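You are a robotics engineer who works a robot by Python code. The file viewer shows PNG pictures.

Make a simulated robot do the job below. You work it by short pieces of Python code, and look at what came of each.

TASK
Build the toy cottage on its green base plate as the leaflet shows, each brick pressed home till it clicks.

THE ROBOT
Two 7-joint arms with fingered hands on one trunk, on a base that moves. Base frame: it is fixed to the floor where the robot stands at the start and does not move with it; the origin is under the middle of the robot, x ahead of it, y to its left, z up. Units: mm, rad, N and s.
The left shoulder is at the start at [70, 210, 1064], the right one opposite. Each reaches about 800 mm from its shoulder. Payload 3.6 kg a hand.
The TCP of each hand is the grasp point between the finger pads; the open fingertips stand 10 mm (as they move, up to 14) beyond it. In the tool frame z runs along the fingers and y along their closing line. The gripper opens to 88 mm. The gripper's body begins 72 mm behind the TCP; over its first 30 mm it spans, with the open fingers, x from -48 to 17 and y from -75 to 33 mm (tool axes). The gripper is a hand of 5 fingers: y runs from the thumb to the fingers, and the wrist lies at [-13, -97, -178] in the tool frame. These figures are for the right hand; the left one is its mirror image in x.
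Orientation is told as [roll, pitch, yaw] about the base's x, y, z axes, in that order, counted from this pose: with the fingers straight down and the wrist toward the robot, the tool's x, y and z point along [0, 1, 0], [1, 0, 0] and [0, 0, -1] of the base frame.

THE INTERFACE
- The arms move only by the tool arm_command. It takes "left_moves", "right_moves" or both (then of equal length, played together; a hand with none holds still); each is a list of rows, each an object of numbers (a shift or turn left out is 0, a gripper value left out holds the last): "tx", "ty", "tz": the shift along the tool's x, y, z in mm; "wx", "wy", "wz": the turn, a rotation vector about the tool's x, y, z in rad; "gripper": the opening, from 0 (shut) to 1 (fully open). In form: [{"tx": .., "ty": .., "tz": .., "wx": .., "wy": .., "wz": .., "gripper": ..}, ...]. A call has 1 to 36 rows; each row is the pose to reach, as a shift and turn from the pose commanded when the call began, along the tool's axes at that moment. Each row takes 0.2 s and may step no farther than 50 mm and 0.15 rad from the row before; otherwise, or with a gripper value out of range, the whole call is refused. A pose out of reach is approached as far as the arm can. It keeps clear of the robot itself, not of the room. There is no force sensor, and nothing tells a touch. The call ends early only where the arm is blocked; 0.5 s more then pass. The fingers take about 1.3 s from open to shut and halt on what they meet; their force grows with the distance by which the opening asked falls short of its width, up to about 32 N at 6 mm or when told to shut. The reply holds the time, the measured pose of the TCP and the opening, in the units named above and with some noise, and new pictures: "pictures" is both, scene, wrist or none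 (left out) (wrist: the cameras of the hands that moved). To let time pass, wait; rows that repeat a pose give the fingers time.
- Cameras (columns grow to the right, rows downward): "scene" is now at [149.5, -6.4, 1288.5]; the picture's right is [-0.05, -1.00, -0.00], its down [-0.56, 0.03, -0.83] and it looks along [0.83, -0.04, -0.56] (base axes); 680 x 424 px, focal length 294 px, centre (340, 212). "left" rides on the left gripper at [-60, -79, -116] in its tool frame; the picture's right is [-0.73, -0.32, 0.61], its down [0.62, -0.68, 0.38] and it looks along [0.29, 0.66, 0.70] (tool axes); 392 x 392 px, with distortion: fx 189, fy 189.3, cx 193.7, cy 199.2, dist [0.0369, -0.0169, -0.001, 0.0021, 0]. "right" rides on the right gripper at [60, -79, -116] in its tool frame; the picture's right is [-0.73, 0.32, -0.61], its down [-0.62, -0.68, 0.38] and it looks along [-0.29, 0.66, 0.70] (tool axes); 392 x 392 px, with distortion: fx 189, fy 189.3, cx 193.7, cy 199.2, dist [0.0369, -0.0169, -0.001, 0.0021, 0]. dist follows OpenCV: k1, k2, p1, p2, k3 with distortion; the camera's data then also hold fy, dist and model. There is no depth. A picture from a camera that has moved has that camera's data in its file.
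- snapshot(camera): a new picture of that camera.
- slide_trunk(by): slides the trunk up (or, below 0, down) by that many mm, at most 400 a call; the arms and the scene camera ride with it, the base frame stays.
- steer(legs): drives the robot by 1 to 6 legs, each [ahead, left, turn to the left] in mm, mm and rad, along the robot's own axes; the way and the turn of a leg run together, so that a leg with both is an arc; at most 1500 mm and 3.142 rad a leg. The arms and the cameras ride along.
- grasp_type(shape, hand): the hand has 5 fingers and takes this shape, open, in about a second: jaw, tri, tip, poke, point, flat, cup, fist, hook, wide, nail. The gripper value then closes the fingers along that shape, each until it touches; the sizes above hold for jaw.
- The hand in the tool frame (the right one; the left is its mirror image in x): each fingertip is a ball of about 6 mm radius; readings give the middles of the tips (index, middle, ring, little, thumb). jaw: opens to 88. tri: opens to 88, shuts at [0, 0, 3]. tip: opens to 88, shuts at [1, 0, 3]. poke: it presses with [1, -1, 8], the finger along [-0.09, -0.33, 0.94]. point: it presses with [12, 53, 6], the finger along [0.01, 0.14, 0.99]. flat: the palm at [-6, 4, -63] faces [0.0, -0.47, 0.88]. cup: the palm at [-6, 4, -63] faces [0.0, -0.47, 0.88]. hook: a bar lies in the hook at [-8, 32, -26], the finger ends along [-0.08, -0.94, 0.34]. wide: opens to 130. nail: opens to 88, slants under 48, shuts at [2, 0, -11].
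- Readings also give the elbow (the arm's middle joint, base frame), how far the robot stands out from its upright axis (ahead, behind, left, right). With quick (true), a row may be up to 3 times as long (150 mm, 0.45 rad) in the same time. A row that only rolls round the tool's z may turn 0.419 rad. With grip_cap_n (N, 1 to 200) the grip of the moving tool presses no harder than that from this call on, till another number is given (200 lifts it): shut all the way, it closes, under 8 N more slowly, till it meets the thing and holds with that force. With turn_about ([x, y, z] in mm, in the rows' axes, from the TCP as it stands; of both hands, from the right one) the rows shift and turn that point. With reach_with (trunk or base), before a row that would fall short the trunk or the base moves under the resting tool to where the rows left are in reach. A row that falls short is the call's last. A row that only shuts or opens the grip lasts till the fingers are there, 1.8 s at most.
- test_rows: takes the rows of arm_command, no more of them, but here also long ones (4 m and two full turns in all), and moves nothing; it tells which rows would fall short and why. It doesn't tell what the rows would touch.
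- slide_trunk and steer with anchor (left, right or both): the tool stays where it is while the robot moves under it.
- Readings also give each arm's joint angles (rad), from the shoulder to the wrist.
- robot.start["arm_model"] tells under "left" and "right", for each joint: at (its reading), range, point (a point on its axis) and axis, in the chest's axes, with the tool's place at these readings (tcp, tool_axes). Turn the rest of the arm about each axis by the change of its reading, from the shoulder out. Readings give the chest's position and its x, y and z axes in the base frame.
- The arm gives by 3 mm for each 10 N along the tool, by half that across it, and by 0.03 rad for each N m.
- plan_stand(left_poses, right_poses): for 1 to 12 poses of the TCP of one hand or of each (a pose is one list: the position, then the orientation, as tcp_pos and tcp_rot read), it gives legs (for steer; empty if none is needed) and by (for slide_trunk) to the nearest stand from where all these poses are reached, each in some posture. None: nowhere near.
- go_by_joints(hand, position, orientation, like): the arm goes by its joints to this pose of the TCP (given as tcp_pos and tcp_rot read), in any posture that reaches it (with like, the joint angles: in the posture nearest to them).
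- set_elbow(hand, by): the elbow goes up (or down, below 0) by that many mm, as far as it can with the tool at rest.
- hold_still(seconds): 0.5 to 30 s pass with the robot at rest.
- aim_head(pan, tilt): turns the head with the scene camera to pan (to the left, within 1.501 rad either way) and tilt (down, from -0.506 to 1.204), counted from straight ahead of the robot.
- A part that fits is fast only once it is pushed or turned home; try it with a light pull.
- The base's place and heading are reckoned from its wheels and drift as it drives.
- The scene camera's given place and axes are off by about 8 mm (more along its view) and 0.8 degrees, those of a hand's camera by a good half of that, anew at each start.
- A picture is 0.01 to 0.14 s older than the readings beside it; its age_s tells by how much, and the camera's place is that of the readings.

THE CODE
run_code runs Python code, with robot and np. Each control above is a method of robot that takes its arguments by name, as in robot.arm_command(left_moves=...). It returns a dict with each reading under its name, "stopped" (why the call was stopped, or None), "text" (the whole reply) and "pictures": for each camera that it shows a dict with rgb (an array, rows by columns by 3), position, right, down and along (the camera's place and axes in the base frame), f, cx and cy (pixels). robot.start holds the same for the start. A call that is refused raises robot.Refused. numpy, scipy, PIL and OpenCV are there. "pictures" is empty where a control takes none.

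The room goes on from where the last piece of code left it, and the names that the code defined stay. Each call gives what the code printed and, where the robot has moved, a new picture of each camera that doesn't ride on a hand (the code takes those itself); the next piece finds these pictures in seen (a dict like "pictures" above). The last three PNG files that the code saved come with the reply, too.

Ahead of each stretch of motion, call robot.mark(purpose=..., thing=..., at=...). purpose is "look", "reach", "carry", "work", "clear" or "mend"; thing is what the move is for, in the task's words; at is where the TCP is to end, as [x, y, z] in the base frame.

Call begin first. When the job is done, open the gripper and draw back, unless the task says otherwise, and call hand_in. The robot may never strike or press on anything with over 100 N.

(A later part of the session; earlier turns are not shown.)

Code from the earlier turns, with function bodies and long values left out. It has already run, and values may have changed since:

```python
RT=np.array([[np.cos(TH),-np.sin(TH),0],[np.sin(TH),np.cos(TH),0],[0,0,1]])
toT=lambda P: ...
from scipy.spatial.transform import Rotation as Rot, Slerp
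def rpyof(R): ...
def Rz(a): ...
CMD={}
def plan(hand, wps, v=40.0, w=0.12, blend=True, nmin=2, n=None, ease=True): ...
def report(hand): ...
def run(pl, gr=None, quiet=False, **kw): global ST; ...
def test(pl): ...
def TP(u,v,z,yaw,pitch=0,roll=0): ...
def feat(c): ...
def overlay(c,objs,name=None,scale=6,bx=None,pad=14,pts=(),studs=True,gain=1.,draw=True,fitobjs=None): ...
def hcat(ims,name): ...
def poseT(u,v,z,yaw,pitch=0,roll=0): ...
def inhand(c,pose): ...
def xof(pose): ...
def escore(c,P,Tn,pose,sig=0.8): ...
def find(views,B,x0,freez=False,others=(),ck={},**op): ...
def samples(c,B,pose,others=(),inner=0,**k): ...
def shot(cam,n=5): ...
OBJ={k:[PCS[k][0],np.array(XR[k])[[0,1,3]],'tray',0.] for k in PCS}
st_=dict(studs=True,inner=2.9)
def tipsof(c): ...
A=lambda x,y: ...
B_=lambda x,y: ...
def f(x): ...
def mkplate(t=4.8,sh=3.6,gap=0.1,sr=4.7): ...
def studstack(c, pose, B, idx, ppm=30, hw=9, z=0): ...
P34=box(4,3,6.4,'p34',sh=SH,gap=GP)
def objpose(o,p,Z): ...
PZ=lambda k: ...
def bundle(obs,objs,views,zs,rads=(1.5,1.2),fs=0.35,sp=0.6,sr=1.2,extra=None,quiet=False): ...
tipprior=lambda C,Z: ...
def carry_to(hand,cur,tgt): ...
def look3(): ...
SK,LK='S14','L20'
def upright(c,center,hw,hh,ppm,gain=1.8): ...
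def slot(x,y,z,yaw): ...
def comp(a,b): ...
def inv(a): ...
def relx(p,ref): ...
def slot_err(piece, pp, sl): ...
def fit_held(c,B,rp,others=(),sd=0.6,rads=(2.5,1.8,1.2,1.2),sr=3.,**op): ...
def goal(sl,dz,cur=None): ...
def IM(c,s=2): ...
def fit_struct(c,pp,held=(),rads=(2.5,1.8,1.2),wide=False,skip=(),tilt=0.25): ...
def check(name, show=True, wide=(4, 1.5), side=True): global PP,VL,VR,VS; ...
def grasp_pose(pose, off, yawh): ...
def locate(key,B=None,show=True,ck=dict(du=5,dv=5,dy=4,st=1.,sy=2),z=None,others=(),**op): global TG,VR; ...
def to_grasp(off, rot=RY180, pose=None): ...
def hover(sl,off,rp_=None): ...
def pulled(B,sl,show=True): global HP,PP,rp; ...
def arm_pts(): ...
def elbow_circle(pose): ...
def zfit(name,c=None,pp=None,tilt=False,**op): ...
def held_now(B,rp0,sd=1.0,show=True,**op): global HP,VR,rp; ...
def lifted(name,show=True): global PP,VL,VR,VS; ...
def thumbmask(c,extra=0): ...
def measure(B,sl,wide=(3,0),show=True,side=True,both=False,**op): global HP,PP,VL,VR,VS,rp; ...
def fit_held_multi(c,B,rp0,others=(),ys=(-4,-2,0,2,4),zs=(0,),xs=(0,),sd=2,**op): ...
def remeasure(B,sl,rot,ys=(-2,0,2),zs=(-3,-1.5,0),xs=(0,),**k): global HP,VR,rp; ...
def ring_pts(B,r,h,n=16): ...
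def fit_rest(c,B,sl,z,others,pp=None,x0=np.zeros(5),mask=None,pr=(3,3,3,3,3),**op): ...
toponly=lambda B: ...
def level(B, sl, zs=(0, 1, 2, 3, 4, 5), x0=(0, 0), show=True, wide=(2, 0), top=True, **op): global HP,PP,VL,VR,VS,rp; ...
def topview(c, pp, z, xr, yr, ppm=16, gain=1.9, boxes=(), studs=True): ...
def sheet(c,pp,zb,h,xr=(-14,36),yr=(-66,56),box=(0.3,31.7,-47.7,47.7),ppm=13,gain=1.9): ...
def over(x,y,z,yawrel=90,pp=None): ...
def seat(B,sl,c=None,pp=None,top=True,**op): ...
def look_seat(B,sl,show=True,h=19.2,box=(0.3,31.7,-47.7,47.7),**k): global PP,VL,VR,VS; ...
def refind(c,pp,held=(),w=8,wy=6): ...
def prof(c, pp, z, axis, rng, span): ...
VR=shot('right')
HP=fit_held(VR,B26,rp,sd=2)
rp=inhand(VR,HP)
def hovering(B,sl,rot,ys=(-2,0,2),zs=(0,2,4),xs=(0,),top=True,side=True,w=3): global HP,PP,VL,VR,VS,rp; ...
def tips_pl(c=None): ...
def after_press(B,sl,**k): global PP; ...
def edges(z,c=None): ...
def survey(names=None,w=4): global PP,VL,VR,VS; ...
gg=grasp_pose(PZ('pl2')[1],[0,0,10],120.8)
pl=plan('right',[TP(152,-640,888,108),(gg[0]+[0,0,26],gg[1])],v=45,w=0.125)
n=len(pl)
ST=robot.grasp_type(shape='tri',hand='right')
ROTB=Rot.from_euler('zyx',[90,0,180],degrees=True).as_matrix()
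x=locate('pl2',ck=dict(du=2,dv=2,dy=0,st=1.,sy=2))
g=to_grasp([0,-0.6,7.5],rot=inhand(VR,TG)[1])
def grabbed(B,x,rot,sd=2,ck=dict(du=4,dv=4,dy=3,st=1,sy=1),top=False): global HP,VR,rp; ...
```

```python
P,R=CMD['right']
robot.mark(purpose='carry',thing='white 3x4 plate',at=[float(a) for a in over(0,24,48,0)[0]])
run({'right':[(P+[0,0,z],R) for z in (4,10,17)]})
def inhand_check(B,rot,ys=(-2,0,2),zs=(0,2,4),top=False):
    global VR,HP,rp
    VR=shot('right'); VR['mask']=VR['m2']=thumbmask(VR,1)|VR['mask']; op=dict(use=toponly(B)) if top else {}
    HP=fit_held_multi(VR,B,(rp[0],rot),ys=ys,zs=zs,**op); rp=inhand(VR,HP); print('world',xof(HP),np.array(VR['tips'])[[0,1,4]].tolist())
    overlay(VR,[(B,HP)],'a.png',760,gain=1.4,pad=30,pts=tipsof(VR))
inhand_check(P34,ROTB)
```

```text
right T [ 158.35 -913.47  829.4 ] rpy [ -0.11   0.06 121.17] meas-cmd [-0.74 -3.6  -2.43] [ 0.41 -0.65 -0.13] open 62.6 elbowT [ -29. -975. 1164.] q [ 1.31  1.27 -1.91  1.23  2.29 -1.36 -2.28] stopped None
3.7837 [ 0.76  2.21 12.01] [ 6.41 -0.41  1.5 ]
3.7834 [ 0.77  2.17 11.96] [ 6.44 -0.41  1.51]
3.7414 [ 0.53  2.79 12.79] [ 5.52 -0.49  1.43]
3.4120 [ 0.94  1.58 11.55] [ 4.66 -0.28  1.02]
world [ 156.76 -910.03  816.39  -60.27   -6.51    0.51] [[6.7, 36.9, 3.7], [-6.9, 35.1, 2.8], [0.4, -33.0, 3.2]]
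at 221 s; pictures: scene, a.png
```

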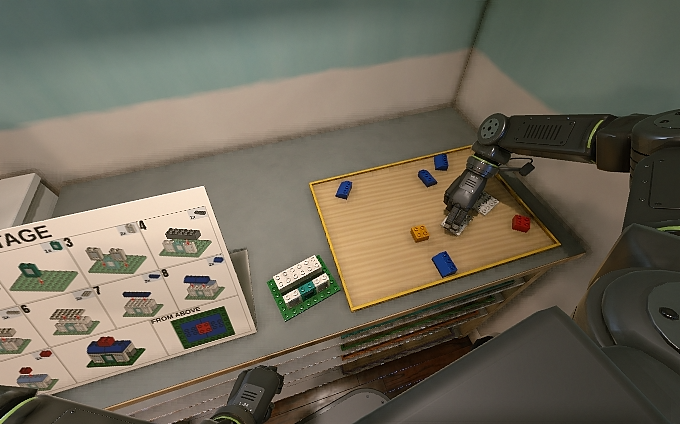

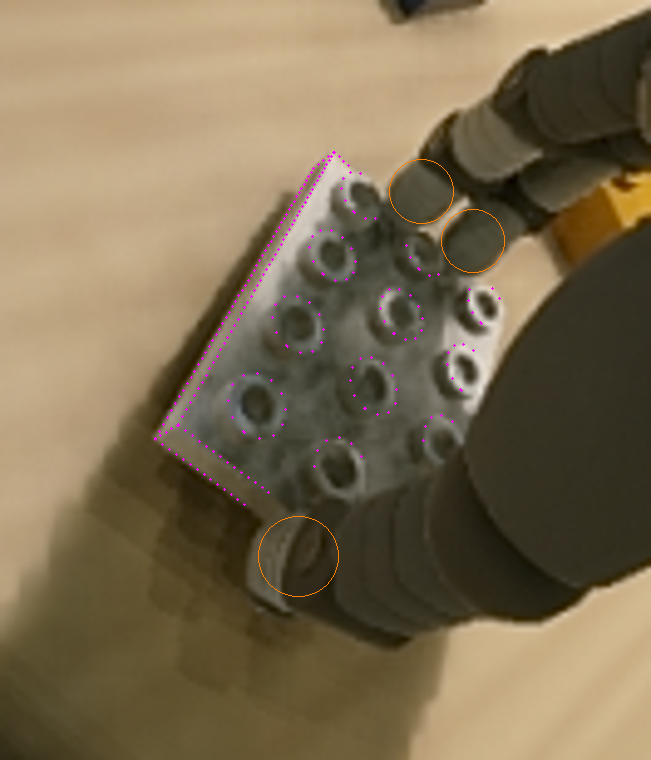

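```python
VR2,VS,VL=look3(); o=[(P34,HP)]
hcat([overlay(VR2,o,None,700,gain=1.5,pad=25,draw=False),overlay(VS,o,None,600,gain=1.5,pad=8,draw=False),overlay(VS,o,None,600,gain=1.5,pad=8,pts=tipsof(VR))],'a.png')
hcat([overlay(VL,o,None,700,gain=1.5,pad=8,draw=False),overlay(VL,o,None,700,gain=1.5,pad=8,pts=tipsof(VR))],'b.png')
inhand_check.__defaults__; HP2=fit_held_multi(dict(VR2,mask=VR['mask'],m2=VR['m2']),P34,(rp[0],ROTB),ys=(-2,0,2),zs=(-2,0,2))
```

```text
Traceback (most recent call last):
  File "code162", line 3, in <module>
    hcat([overlay(VL,o,None,700,gain=1.5,pad=8,draw=False),overlay(VL,o,None,700,gain=1.5,pad=8,pts=tipsof(VR))],'b.png')
          ~~~~~~~^^^^^^^^^^^^^^^^^^^^^^^^^^^^^^^^^^^^^^^^^
  File "code17", line 117, in overlay
    im=Image.fromarray(g).crop(bx); im=im.resize((int(im.width*scale),int(im.height*scale)),Image.BICUBIC); D=ImageDraw.Draw(im)
ValueError: Coordinate 'lower' is less than 'upper'
at 221 s; pictures: a.png
```

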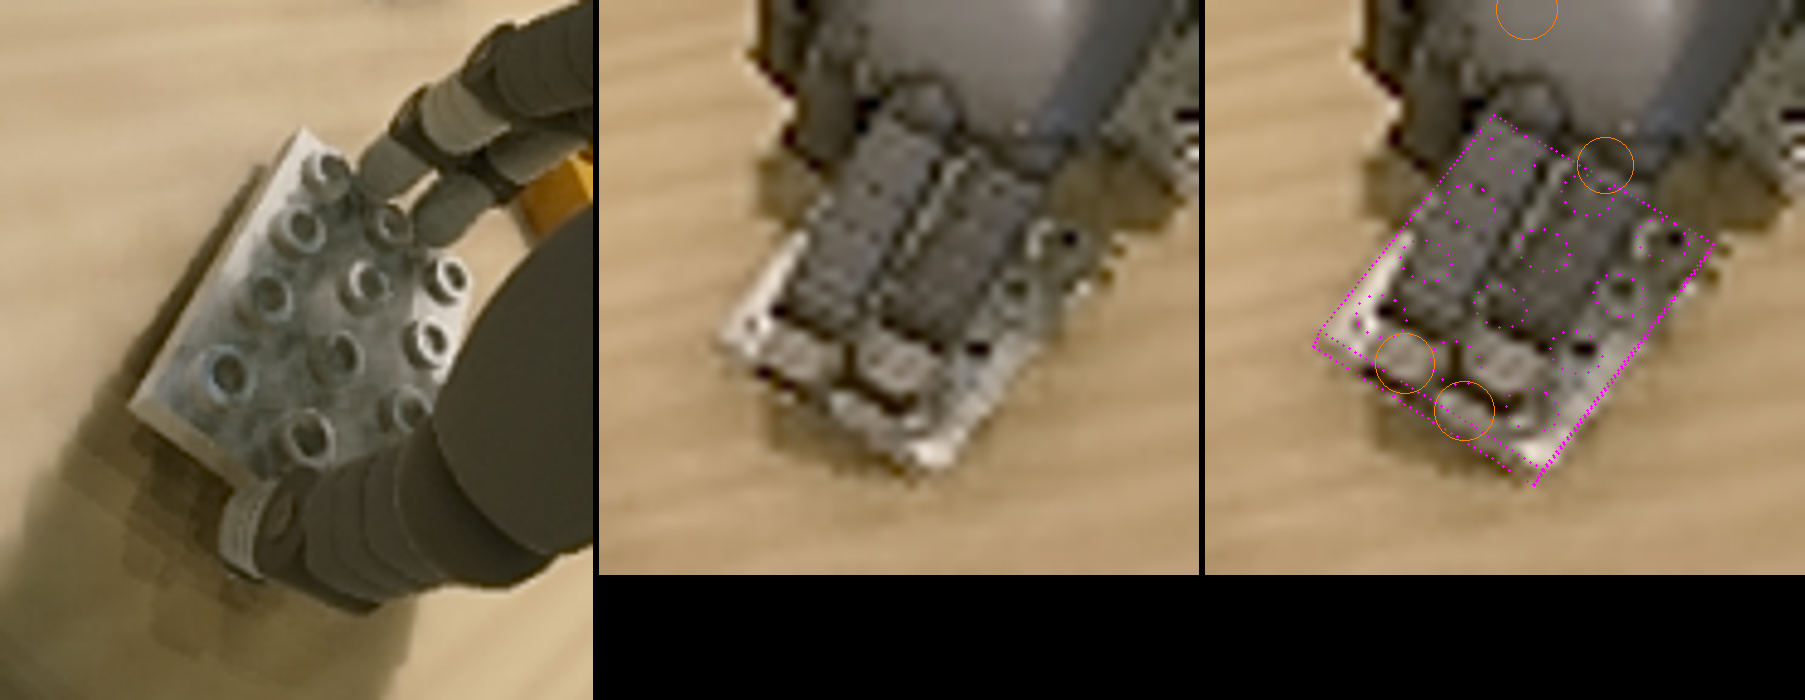

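```python
robot.mark(purpose='mend',thing='white 3x4 plate',at=[float(a) for a in g[0]])
P,R=CMD['right']; Pg=g[0].copy()
run({'right':[(Pg+[0,0,10],R),(Pg+[0,0,6],R),(Pg+[0,0,5],R),(Pg+[0,0,5],R),(Pg+[0,0,1],R)]},{'right':[0.68,0.68,0.76,0.81,0.81]})
x=locate('pl2',ck=dict(du=5,dv=5,dy=4,st=1.,sy=2)); print(np.array(VR['tips']))
```

```text
right T [ 156.9  -911.52  814.9 ] rpy [  0.11  -0.4  121.23] meas-cmd [-2.19 -1.65 -0.93] [ 0.68 -0.22 -0.07] open 71.6 elbowT [ -26. -968. 1157.] q [ 1.27  1.24 -1.91  1.18  2.31 -1.35 -2.32] stopped None
edges n/median/inl [(318, 0.18, 0.87)]
pl2 found [ 158.34 -911.34  805.39  -60.15] sd [0.03 0.11 0.15 0.08] arm [-1.33 -1.07 -1.16]
in tool [ 0.75 -0.74  9.06] rot [  88.51    0.01 -179.69]
[[  7.   42.3   3.7]
 [ -7.4  41.4   2.4]
 [-21.6  -4.9 -47.9]
 [-30.3  -6.6 -52.4]
 [ -0.4 -42.4   1.7]]
at 223 s; pictures: scene, a.png
```

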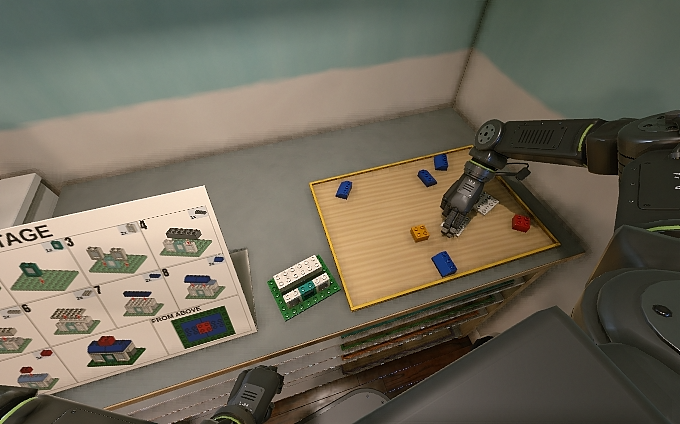

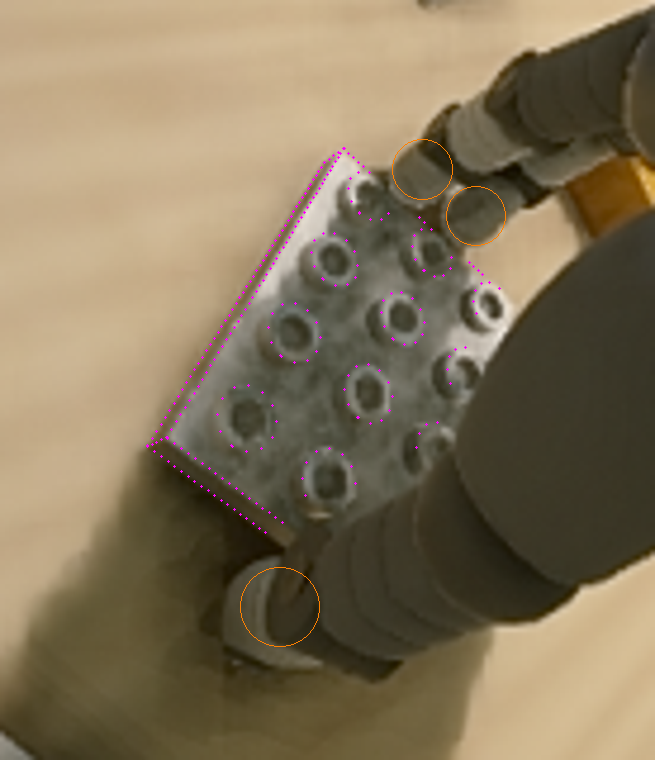

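```python
OBJ['pl2'][1][:]=x[[0,1,3]]
P,R=CMD['right']; R2=Rz(np.radians(-1.0))@R
run({'right':[(P,R2)]*6},{'right':[0.77,0.73,0.70,0.67,0.67,0.67]},grip_cap_n=8)
grabbed(P34,x,ROTB)
```

```text
right T [ 158.16 -910.93  815.3 ] rpy [ -0.06   0.11 120.25] meas-cmd [-0.93 -1.06 -0.53] [ 0.32 -0.64 -0.04] open 64.2 elbowT [ -25. -973. 1160.] q [ 1.27  1.24 -1.9   1.19  2.31 -1.34 -2.3 ] stopped None
edges n/median/inl [(297, 0.16, 0.92)]
[ 156.89 -912.17  806.77  -60.34]
edges n/median/inl [(291, 0.14, 0.94)]
in-hand change [ 0.02 -0.15 -0.22] [ 0.38 -0.4   0.1 ]
in hand [1.77 0.26 9.22] [ 0.29 -0.4   0.74] world [ 156.98 -912.32  806.99  -60.44   -0.37    0.41] [[7.2, 37.2, 4.8], [-7.0, 37.8, 2.7], [0.2, -35.1, 3.3]]
at 225 s; pictures: scene, a.png
```

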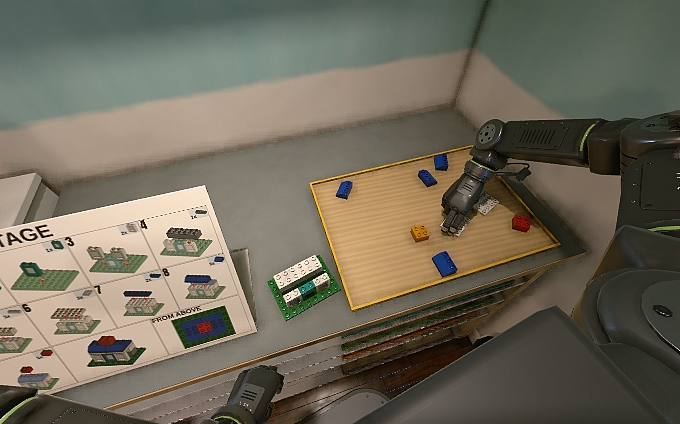

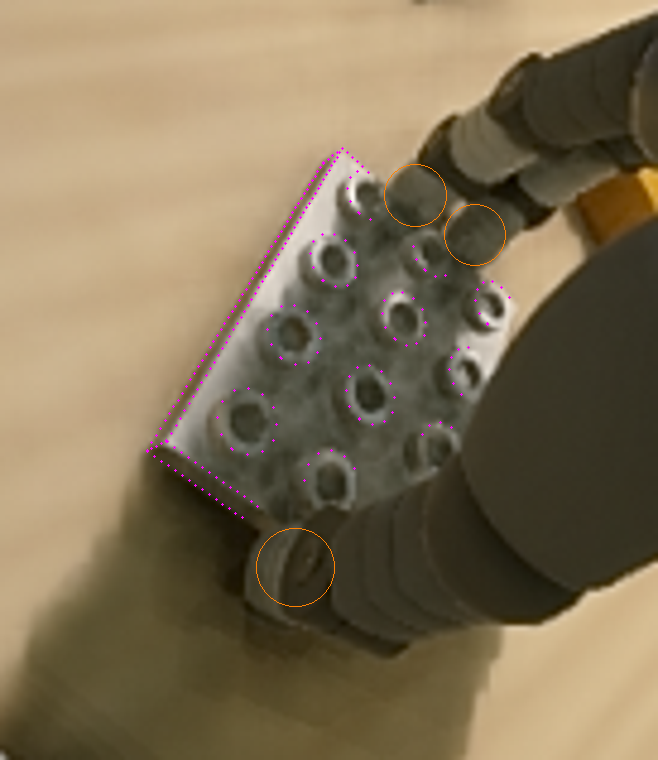

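```python
P,R=CMD['right']
robot.mark(purpose='carry',thing='white 3x4 plate',at=[float(a) for a in over(0,24,48,0)[0]])
run({'right':[(P+[0,0,z],R) for z in (2,4.5,8,12)]})
inhand_check(P34,ROTB)
```

```text
right T [ 158.18 -912.2   825.9 ] rpy [  0.     0.11 120.25] meas-cmd [-0.9  -2.33 -1.93] [ 0.29 -0.59 -0.04] open 50.5 elbowT [ -31. -975. 1162.] q [ 1.29  1.27 -1.89  1.23  2.29 -1.35 -2.27] stopped None
2.9785 [ 1.04  1.32 11.19] [  0.35 -10.42   4.62]
2.8953 [ 0.63  0.39 14.26] [ 1.38 -4.94  4.04]
2.5222 [ 0.97 -0.87 11.15] [ 2.01 -4.54  2.52]
2.3707 [ 0.66 -1.   14.79] [ 0.08 -2.18  1.54]
world [ 155.08 -910.17  815.25  -64.23   -0.     10.45] [[6.9, 33.3, 4.1], [-6.9, 31.8, 3.3], [0.5, -28.7, 2.6]]
at 226 s; pictures: scene, a.png
```

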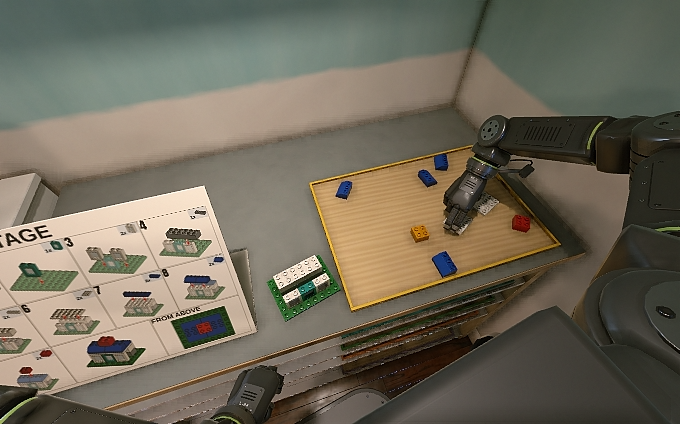

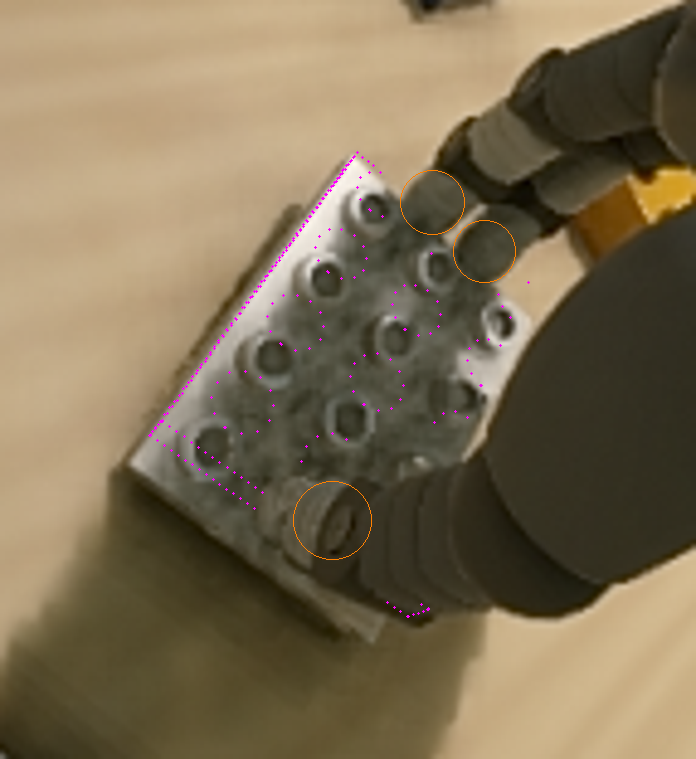

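```python
res=[]
import io,contextlib
for tx in (0,-6,-12):
  for z in (13,16,19):
    for y in (-5,-2):
        r0=(np.array([1.5,y,z]),Rot.from_rotvec([tx,0,2],degrees=True).as_matrix()@ROTB)
        with contextlib.redirect_stdout(io.StringIO()): hp=fit_held(VR,P34,r0,sd=3,sr=6)
        P_,T_=samples(VR,P34,hp,(),**dict(st_,mask=VR['m2'])); res.append((escore(VR,P_,T_,hp),hp))
res.sort(key=lambda a:-a[0])
for s_,hp in res[:4]: r=inhand(VR,hp); print('%.3f'%s_,r[0],Rot.from_matrix(r[1]@ROTB.T).as_rotvec(degrees=True),xof(hp))
HP=res[0][1]; overlay(VR,[(P34,HP)],'a.png',760,gain=1.4,pad=30,pts=tipsof(VR)); print([round(float(v[2]),1) for v in P34.V@HP[1].T+HP[0]])
```

```text
3.949 [ 2.49 -2.61 14.51] [-10.13  -0.29   2.34] [ 155.83 -914.3   811.94  -61.94   10.06    0.1 ]
3.949 [ 2.5  -2.61 14.51] [-10.13  -0.27   2.34] [ 155.82 -914.3   811.94  -61.93   10.06    0.08]
3.949 [ 2.03 -2.67 14.47] [-9.23 -1.36  1.97] [ 156.26 -914.11  811.97  -61.47    9.17    1.23]
3.934 [ 1.14 -2.56 13.75] [-10.61  -7.31   3.36] [ 156.96 -913.57  812.7   -62.3    10.72    7.09]
[817.4, 823.7, 817.5, 823.8, 806.4, 812.7, 806.4, 812.7]
at 226 s; pictures: a.png
```

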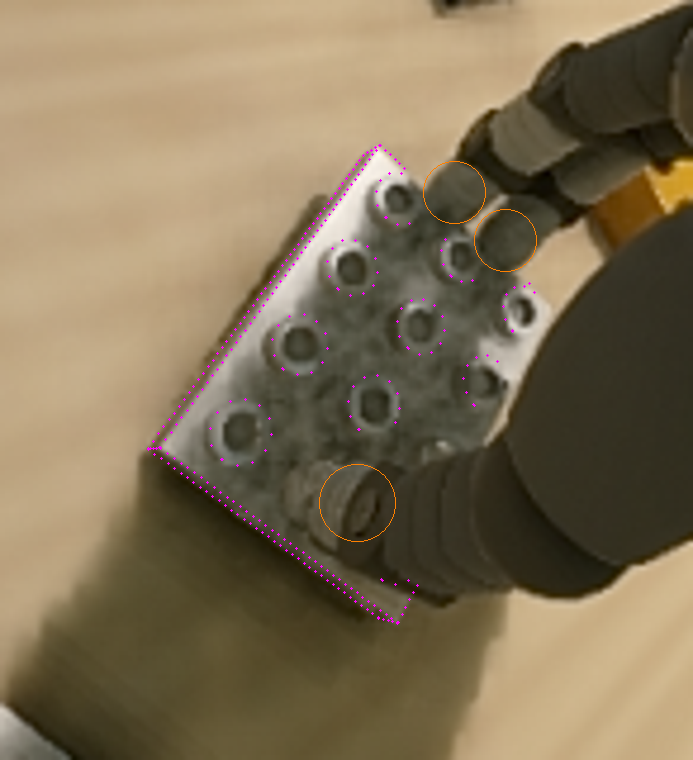

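```python
robot.mark(purpose='mend',thing='white 3x4 plate',at=[float(a) for a in Pg])
P,R=CMD['right']
run({'right':[(P+[0,0,-1],R),(P+[0,0,-2],R),(P+[0,0,-2],R)]},{'right':[0.72,0.86,0.86]},grip_cap_n=8)
x=locate('pl2',ck=dict(du=6,dv=6,dy=6,st=1.,sy=2)); print(np.array(VR['tips']))
```

```text
right T [ 157.39 -911.58  821.9 ] rpy [  0.11   0.17 120.31] meas-cmd [-1.69 -1.71 -3.93] [ 0.18 -0.52  0.02] open 75.1 elbowT [ -35. -972. 1161.] q [ 1.28  1.27 -1.89  1.23  2.29 -1.35 -2.27] stopped None
edges n/median/inl [(339, 0.27, 0.69)]
pl2 found [ 152.87 -909.44  806.14  -62.34] sd [0.04 0.14 0.21 0.1 ] arm [-2.56 -1.23 -3.53]
in tool [ 1.78  2.44 16.56] rot [ 87.31   0.11 179.95]
[[  6.6  42.1   3. ]
 [ -7.3  44.    3. ]
 [-20.5  -5.6 -48.8]
 [-31.3  -5.9 -55.2]
 [  0.5 -51.5   0.9]]
at 228 s; pictures: scene, a.png
```

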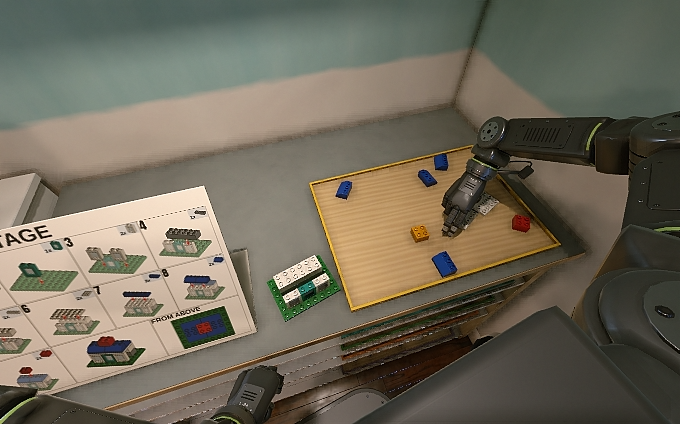

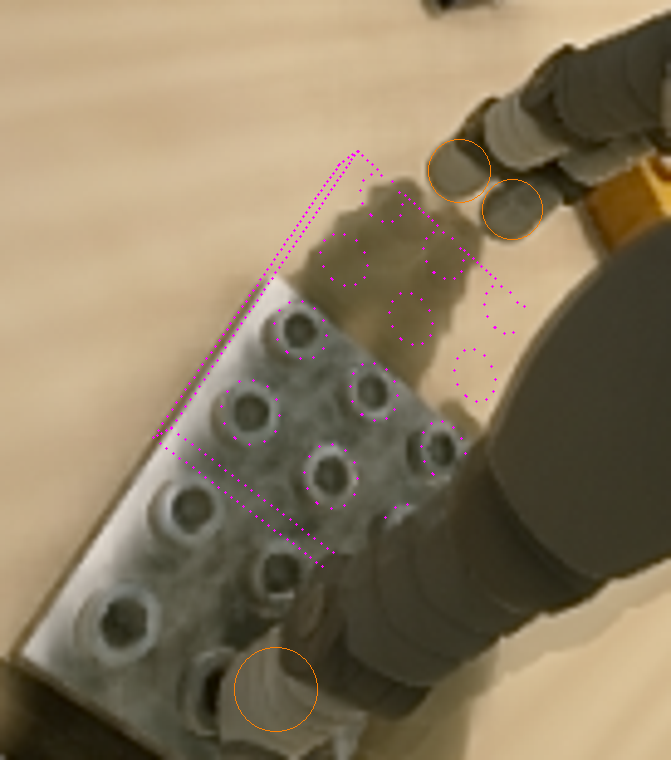

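```python
P,R=CMD['right']
run({'right':[(P+[0,0,8],R),(P+[0,0,16],R)]})
OBJ['pl2'][1][:]=[152.9+32*np.cos(np.radians(-62.3)),-909.4+32*np.sin(np.radians(-62.3)),-62.3]
x=locate('pl2',ck=dict(du=5,dv=5,dy=4,st=1.,sy=2)); print(np.array(VR['tips'])); OBJ['pl2'][1][:]=x[[0,1,3]]
VS=shot('scene'); VS['key']=SK
o=[PZ('pl2'),PZ('pl1')]
hcat([overlay(VR,o,None,800,gain=1.4,pad=20),overlay(VS,o,None,700,gain=1.4,pad=20)],'a.png')
```

```text
right T [ 158.52 -911.27  839.4 ] rpy [  0.11   0.06 120.31] meas-cmd [-0.57 -1.41 -2.43] [ 0.28 -0.46  0.01] open 77.7 elbowT [ -38. -978. 1167.] q [ 1.32  1.3  -1.88  1.26  2.26 -1.38 -2.24] stopped None
edges n/median/inl [(410, 0.21, 0.89)]
pl2 found [ 166.36 -932.87  805.95  -62.  ] sd [0.03 0.06 0.12 0.06] arm [-1.34 -1.21 -2.45]
in tool [  2.92 -23.71  33.42] rot [  87.65    0.16 -180.  ]
[[  6.7  44.2   4.1]
 [ -7.3  44.    3. ]
 [-21.1  -6.3 -47.3]
 [-30.1  -6.6 -53.7]
 [  0.4 -45.5   3.5]]
at 229 s; pictures: scene, a.png
```

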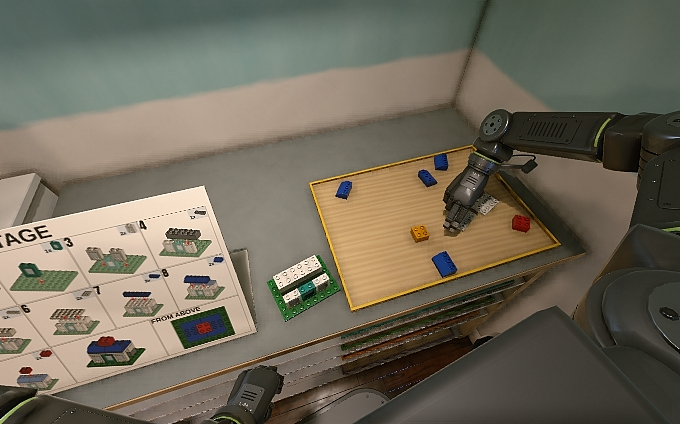

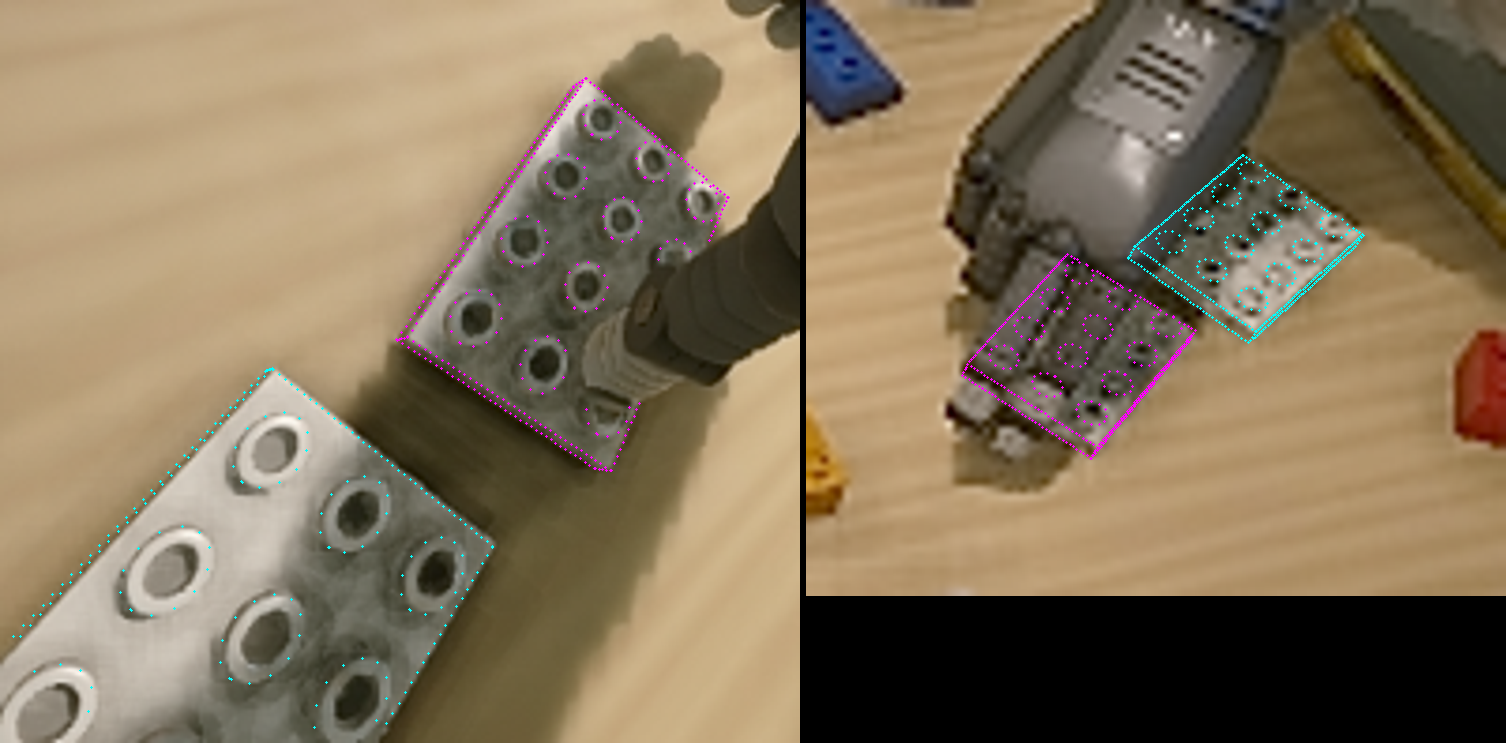

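```python
g=to_grasp([0,-1.3,10.3],rot=ROTB); g1=(g[0]+[0,0,17],g[1]); print(toT(g[0]),np.degrees(rpyof(RT.T@g[1])))
ps=[(0.5*(CMD['right'][0]+g1[0])+[0,0,2],g[1]),g1,(g[0]+[0,0,11],g[1])]
r_=test({'right':ps+[g]})
if 'every row is in reach' in r_['text']:
    robot.mark(purpose='mend',thing='white 3x4 plate',at=[float(a) for a in g[0]])
    run({'right':ps},{'right':0.82}); x=locate('pl2',ck=dict(du=2,dv=2,dy=0,st=1.,sy=2)); print(np.array(VR['tips']))
    g=to_grasp([0,-1.3,9.8],rot=ROTB); run({'right':plan('right',[g],n=3)})
    x=locate('pl2',ck=dict(du=2,dv=2,dy=0,st=1.,sy=2)); print(np.array(VR['tips']))
```

```text
[ 167.89 -930.79  818.72] [  0.5    0.07 117.94]
every row is in reach
right fingertips at the last pose, as now bent (base frame): [[1083.0, -699.0, 812.0], [1087.0, -685.0, 813.0], [1139.0, -688.0, 863.0], [1143.0, -680.0, 869.0], [1169.0, -720.0, 813.0]]
right T [ 166.48 -931.84  826.4 ] rpy [  0.11   0.06 118.13] meas-cmd [-1.41 -1.05 -3.32] [ 0.19 -0.33  0.19] open 73.1 elbowT [ -22. -971. 1159.] q [ 1.31  1.24 -1.93  1.1   2.34 -1.39 -2.33] stopped None
edges n/median/inl [(346, 0.18, 0.9)]
pl2 found [ 167.32 -933.57  805.31  -61.87] sd [0.03 0.1  0.15 0.07] arm [-1.37 -1.81 -3.86]
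in tool [-0.65 -0.59 19.99] rot [  90.      0.21 -179.85]
[[  7.4  36.7   5.3]
 [ -7.3  36.6   3.8]
 [-21.4  -4.4 -48.6]
 [-29.8  -6.6 -53.7]
 [ -0.2 -32.4   5.2]]
right T [ 168.68 -932.29  816.3 ] rpy [ -0.23   0.17 117.56] meas-cmd [ 0.66 -2.45 -3.23] [ 0.28 -0.43 -0.38] open 70.7 elbowT [ -21. -969. 1154.] q [ 1.28  1.23 -1.93  1.09  2.35 -1.37 -2.34] stopped None
edges n/median/inl [(327, 0.17, 0.91)]
pl2 found [ 165.6  -932.22  806.29  -61.97] sd [0.03 0.11 0.15 0.08] arm [-0.47 -2.17 -2.96]
in tool [ 0.98 -0.02 10.54] rot [ 90.42  -0.21 179.91]
[[  6.9  41.6   2.7]
 [ -7.   42.    4.3]
 [-21.   -5.3 -47.3]
 [-31.2  -6.4 -51.4]
 [ -0.2 -41.4   2.4]]
at 231 s; pictures: scene, a.png
```

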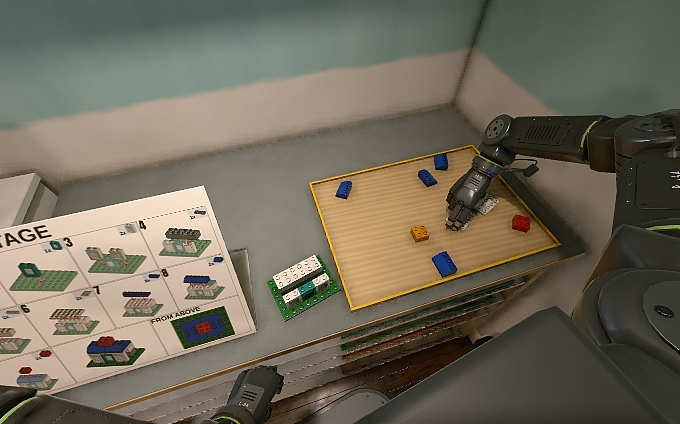

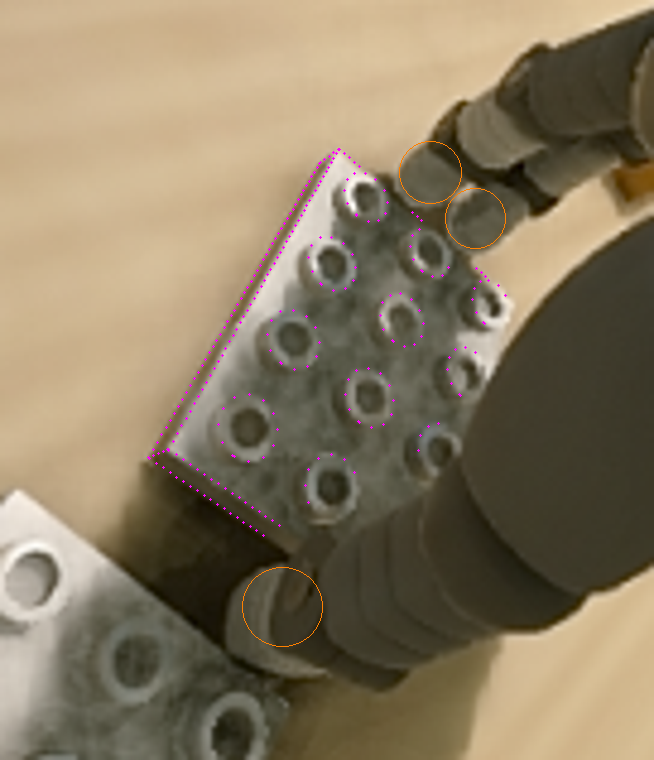

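```python
P,R=CMD['right']
run({'right':[(P+[0,0,-1.5],R)]*5},{'right':[0.78,0.66,0.66,0.66,0.66]},grip_cap_n=4)
print(np.array(ST['right_fingertips'])[[0,1,4]].tolist())
run({'right':[(P+[0,0,z],R) for z in (-4,-7,-9,-9)]})
grabbed(P34,x,ROTB)
```

```text
right T [ 168.6  -931.38  815.5 ] rpy [ -0.34   0.06 117.56] meas-cmd [ 0.57 -1.53 -2.53] [ 0.44 -0.48 -0.38] open 68.1 elbowT [ -19. -972. 1155.] q [ 1.28  1.23 -1.93  1.08  2.36 -1.37 -2.34] stopped None
[[6.4, 38.3, 3.5], [-8.3, 40.0, 2.7], [-0.6, -35.7, 2.5]]
right T [ 168.32 -931.66  815.4 ] rpy [ -0.34   0.06 117.56] meas-cmd [ 0.3  -1.82  4.87] [ 0.44 -0.48 -0.38] open 64.2 elbowT [ -18. -966. 1154.] q [ 1.26  1.21 -1.92  1.06  2.37 -1.37 -2.35] stopped None
edges n/median/inl [(295, 0.17, 0.89)]
[ 166.86 -930.12  806.77  -61.32]
edges n/median/inl [(288, 0.16, 0.93)]
in-hand change [-0.03 -0.11 -0.2 ] [ 0.24 -0.67  0.11]
in hand [ 1.45 -0.03  8.87] [ 0.17 -0.27 -0.9 ] world [ 166.98 -930.2   806.97  -61.44   -0.25    0.67] [[7.9, 38.3, 2.3], [-6.3, 40.1, 3.3], [1.2, -35.8, 3.1]]
at 234 s; pictures: scene, a.png
```

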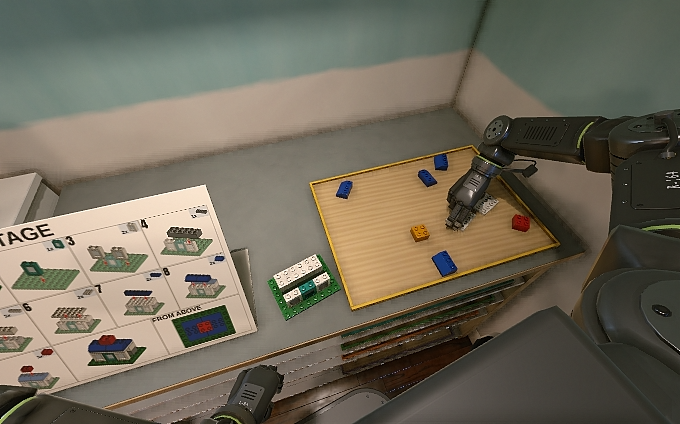

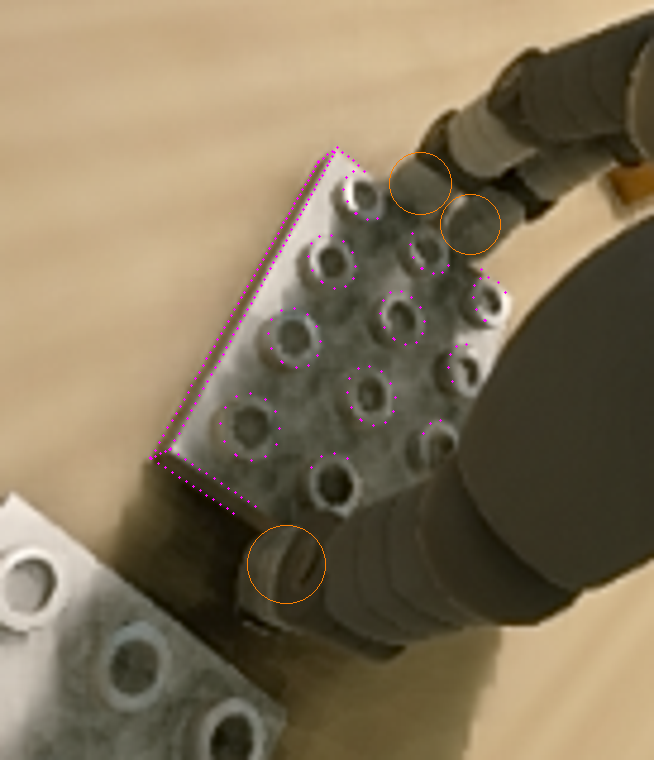

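```python
Pt=P.copy()
run({'right':[(Pt+[0,0,z],R) for z in (-4,-1.2,-1.0,-1.0,-1.0)]})
grabbed(P34,x,ROTB)
```

```text
right T [ 166.41 -931.49  814.7 ] rpy [ -0.34   0.06 117.56] meas-cmd [-1.62 -1.64 -3.83] [ 0.44 -0.48 -0.38] open 59.5 elbowT [ -23. -970. 1155.] q [ 1.27  1.23 -1.92  1.09  2.35 -1.37 -2.34] stopped None
edges n/median/inl [(287, 0.16, 0.93)]
[ 166.1  -932.24  807.33  -61.36]
edges n/median/inl [(283, 0.16, 0.94)]
in-hand change [-0.23  0.4   0.43] [-0.68 -0.56 -0.09]
in hand [ 1.23 -0.85  8.83] [-0.72 -0.32 -1.13] world [ 166.13 -931.72  806.9   -61.27    0.67    0.58] [[8.3, 36.4, 3.3], [-7.3, 37.0, 3.2], [-1.1, -35.7, 3.2]]
at 235 s; pictures: scene, a.png
```

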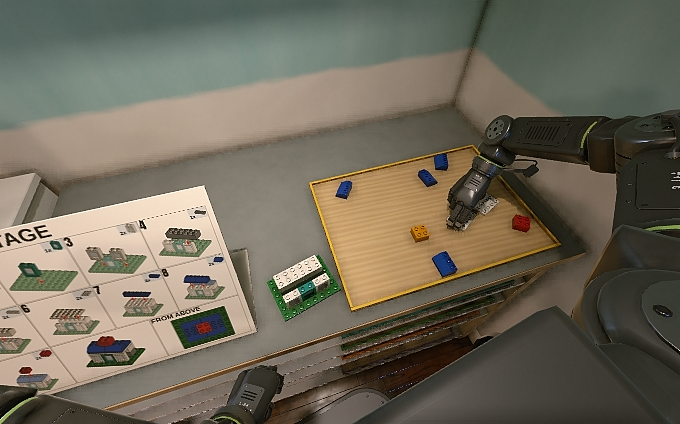

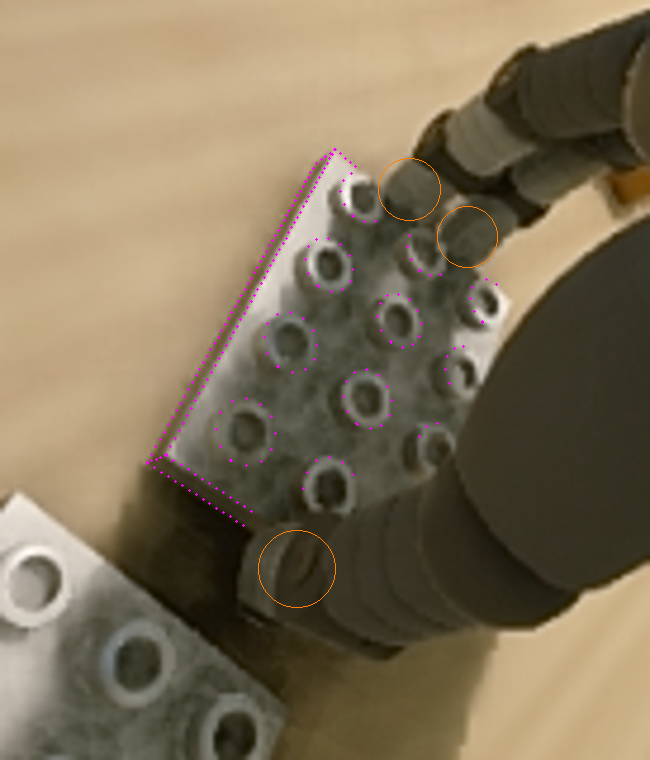

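```python
robot.mark(purpose='carry',thing='white 3x4 plate',at=[float(a) for a in over(0,24,48,0)[0]])
run({'right':[(Pt+[0,0,z],R) for z in (0.5,2.5,5)]})
def free_fit(B,rot,rp0,txs=(0,-6,6),zs=(0,2.5),ys=(-1.5,1.5),show=True,top=False):
    global VR,HP,rp
    VR=shot('right'); VR['mask']=VR['m2']=thumbmask(VR,1)|VR['mask']; res=[]; op=dict(use=toponly(B)) if top else {}
    for tx in txs:
      for z in zs:
        for y in ys:
            r0=(rp0+[0,y,z],Rot.from_rotvec([tx,0,0],degrees=True).as_matrix()@rot)
            with contextlib.redirect_stdout(io.StringIO()): hp=fit_held(VR,B,r0,sd=3,sr=6,**op)
            P_,T_=samples(VR,B,hp,(),**dict(st_,mask=VR['m2'],**op)); res.append((escore(VR,P_,T_,hp),hp))
    res.sort(key=lambda a:-a[0])
    for s_,hp in res[:3]: r=inhand(VR,hp); print('%.3f'%s_,r[0],Rot.from_matrix(r[1]@rot.T).as_rotvec(degrees=True),xof(hp))
    HP=res[0][1]; rp=inhand(VR,HP); print(np.array(VR['tips'])[[0,1,4]].tolist())
    if show: overlay(VR,[(B,HP)],'a.png',760,gain=1.4,pad=30,pts=tipsof(VR))
free_fit(P34,ROTB,rp[0])
```

```text
right T [ 166.26 -931.49  822.  ] rpy [ -0.23   0.17 117.56] meas-cmd [-1.76 -1.65 -2.53] [ 0.28 -0.43 -0.38] open 57.0 elbowT [ -24. -971. 1156.] q [ 1.28  1.24 -1.91  1.1   2.34 -1.37 -2.33] stopped None
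3.944 [ 1.32 -1.79 10.98] [-4.04  1.63 -1.27] [ 167.65 -933.63  811.7   -61.26    3.87   -1.3 ]
3.944 [ 1.33 -1.82 10.95] [-4.01  1.65 -1.26] [ 167.65 -933.66  811.73  -61.26    3.84   -1.32]
3.944 [ 1.33 -1.84 10.93] [-3.97  1.62 -1.25] [ 167.66 -933.68  811.75  -61.28    3.8    -1.29]
[[7.1, 35.3, 3.4], [-6.4, 36.2, 2.4], [0.3, -35.2, 3.4]]
at 236 s; pictures: scene, a.png
```

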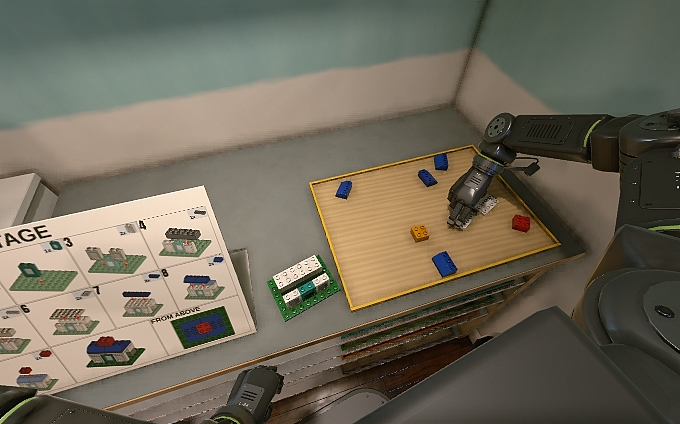

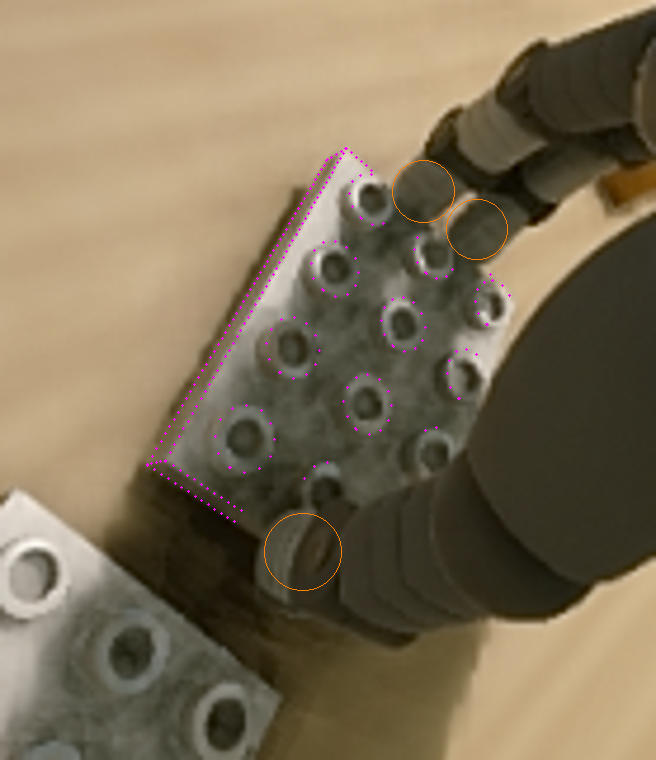

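```python
ST=robot.hold_still(seconds=1.5); report('right'); free_fit(P34,ROTB,rp[0],txs=(-4,-8),zs=(0,2),ys=(0,))
tl=VR['tips']; print('thumb in plate frame',(tl[4]-rp[0])@rp[1],'fingers',(tl[0]-rp[0])@rp[1],(tl[1]-rp[0])@rp[1])
overlay(VR,[(P34,HP)],'b.png',14,bx=(160,215,240,300),gain=1.7,draw=False);
```

```text
right T [ 166.26 -931.49  821.9 ] rpy [ -0.23   0.17 117.56] meas-cmd [-1.76 -1.65 -2.63] [ 0.28 -0.43 -0.38] open 57.0 elbowT [ -24. -971. 1156.] q [ 1.28  1.24 -1.91  1.1   2.34 -1.37 -2.33] stopped None
3.904 [ 0.97 -2.13 11.01] [-4.1   2.13 -1.08] [ 168.08 -933.74  811.58  -61.45    3.95   -1.81]
3.903 [ 0.98 -2.15 10.99] [-4.07  2.13 -1.06] [ 168.09 -933.77  811.61  -61.47    3.91   -1.81]
3.132 [ 1.   -0.95 12.69] [-8.97  3.32 -1.26] [ 167.52 -932.7   809.9   -61.43    8.83   -2.96]
[[7.0, 34.4, 2.9], [-6.4, 36.2, 2.4], [0.2, -36.7, 1.7]]
thumb in plate frame [33.82 -0.26 11.77] fingers [-37.12  -5.58   5.26] [-38.71   7.83   6.14]
at 237 s; pictures: scene, a.png, b.png
```

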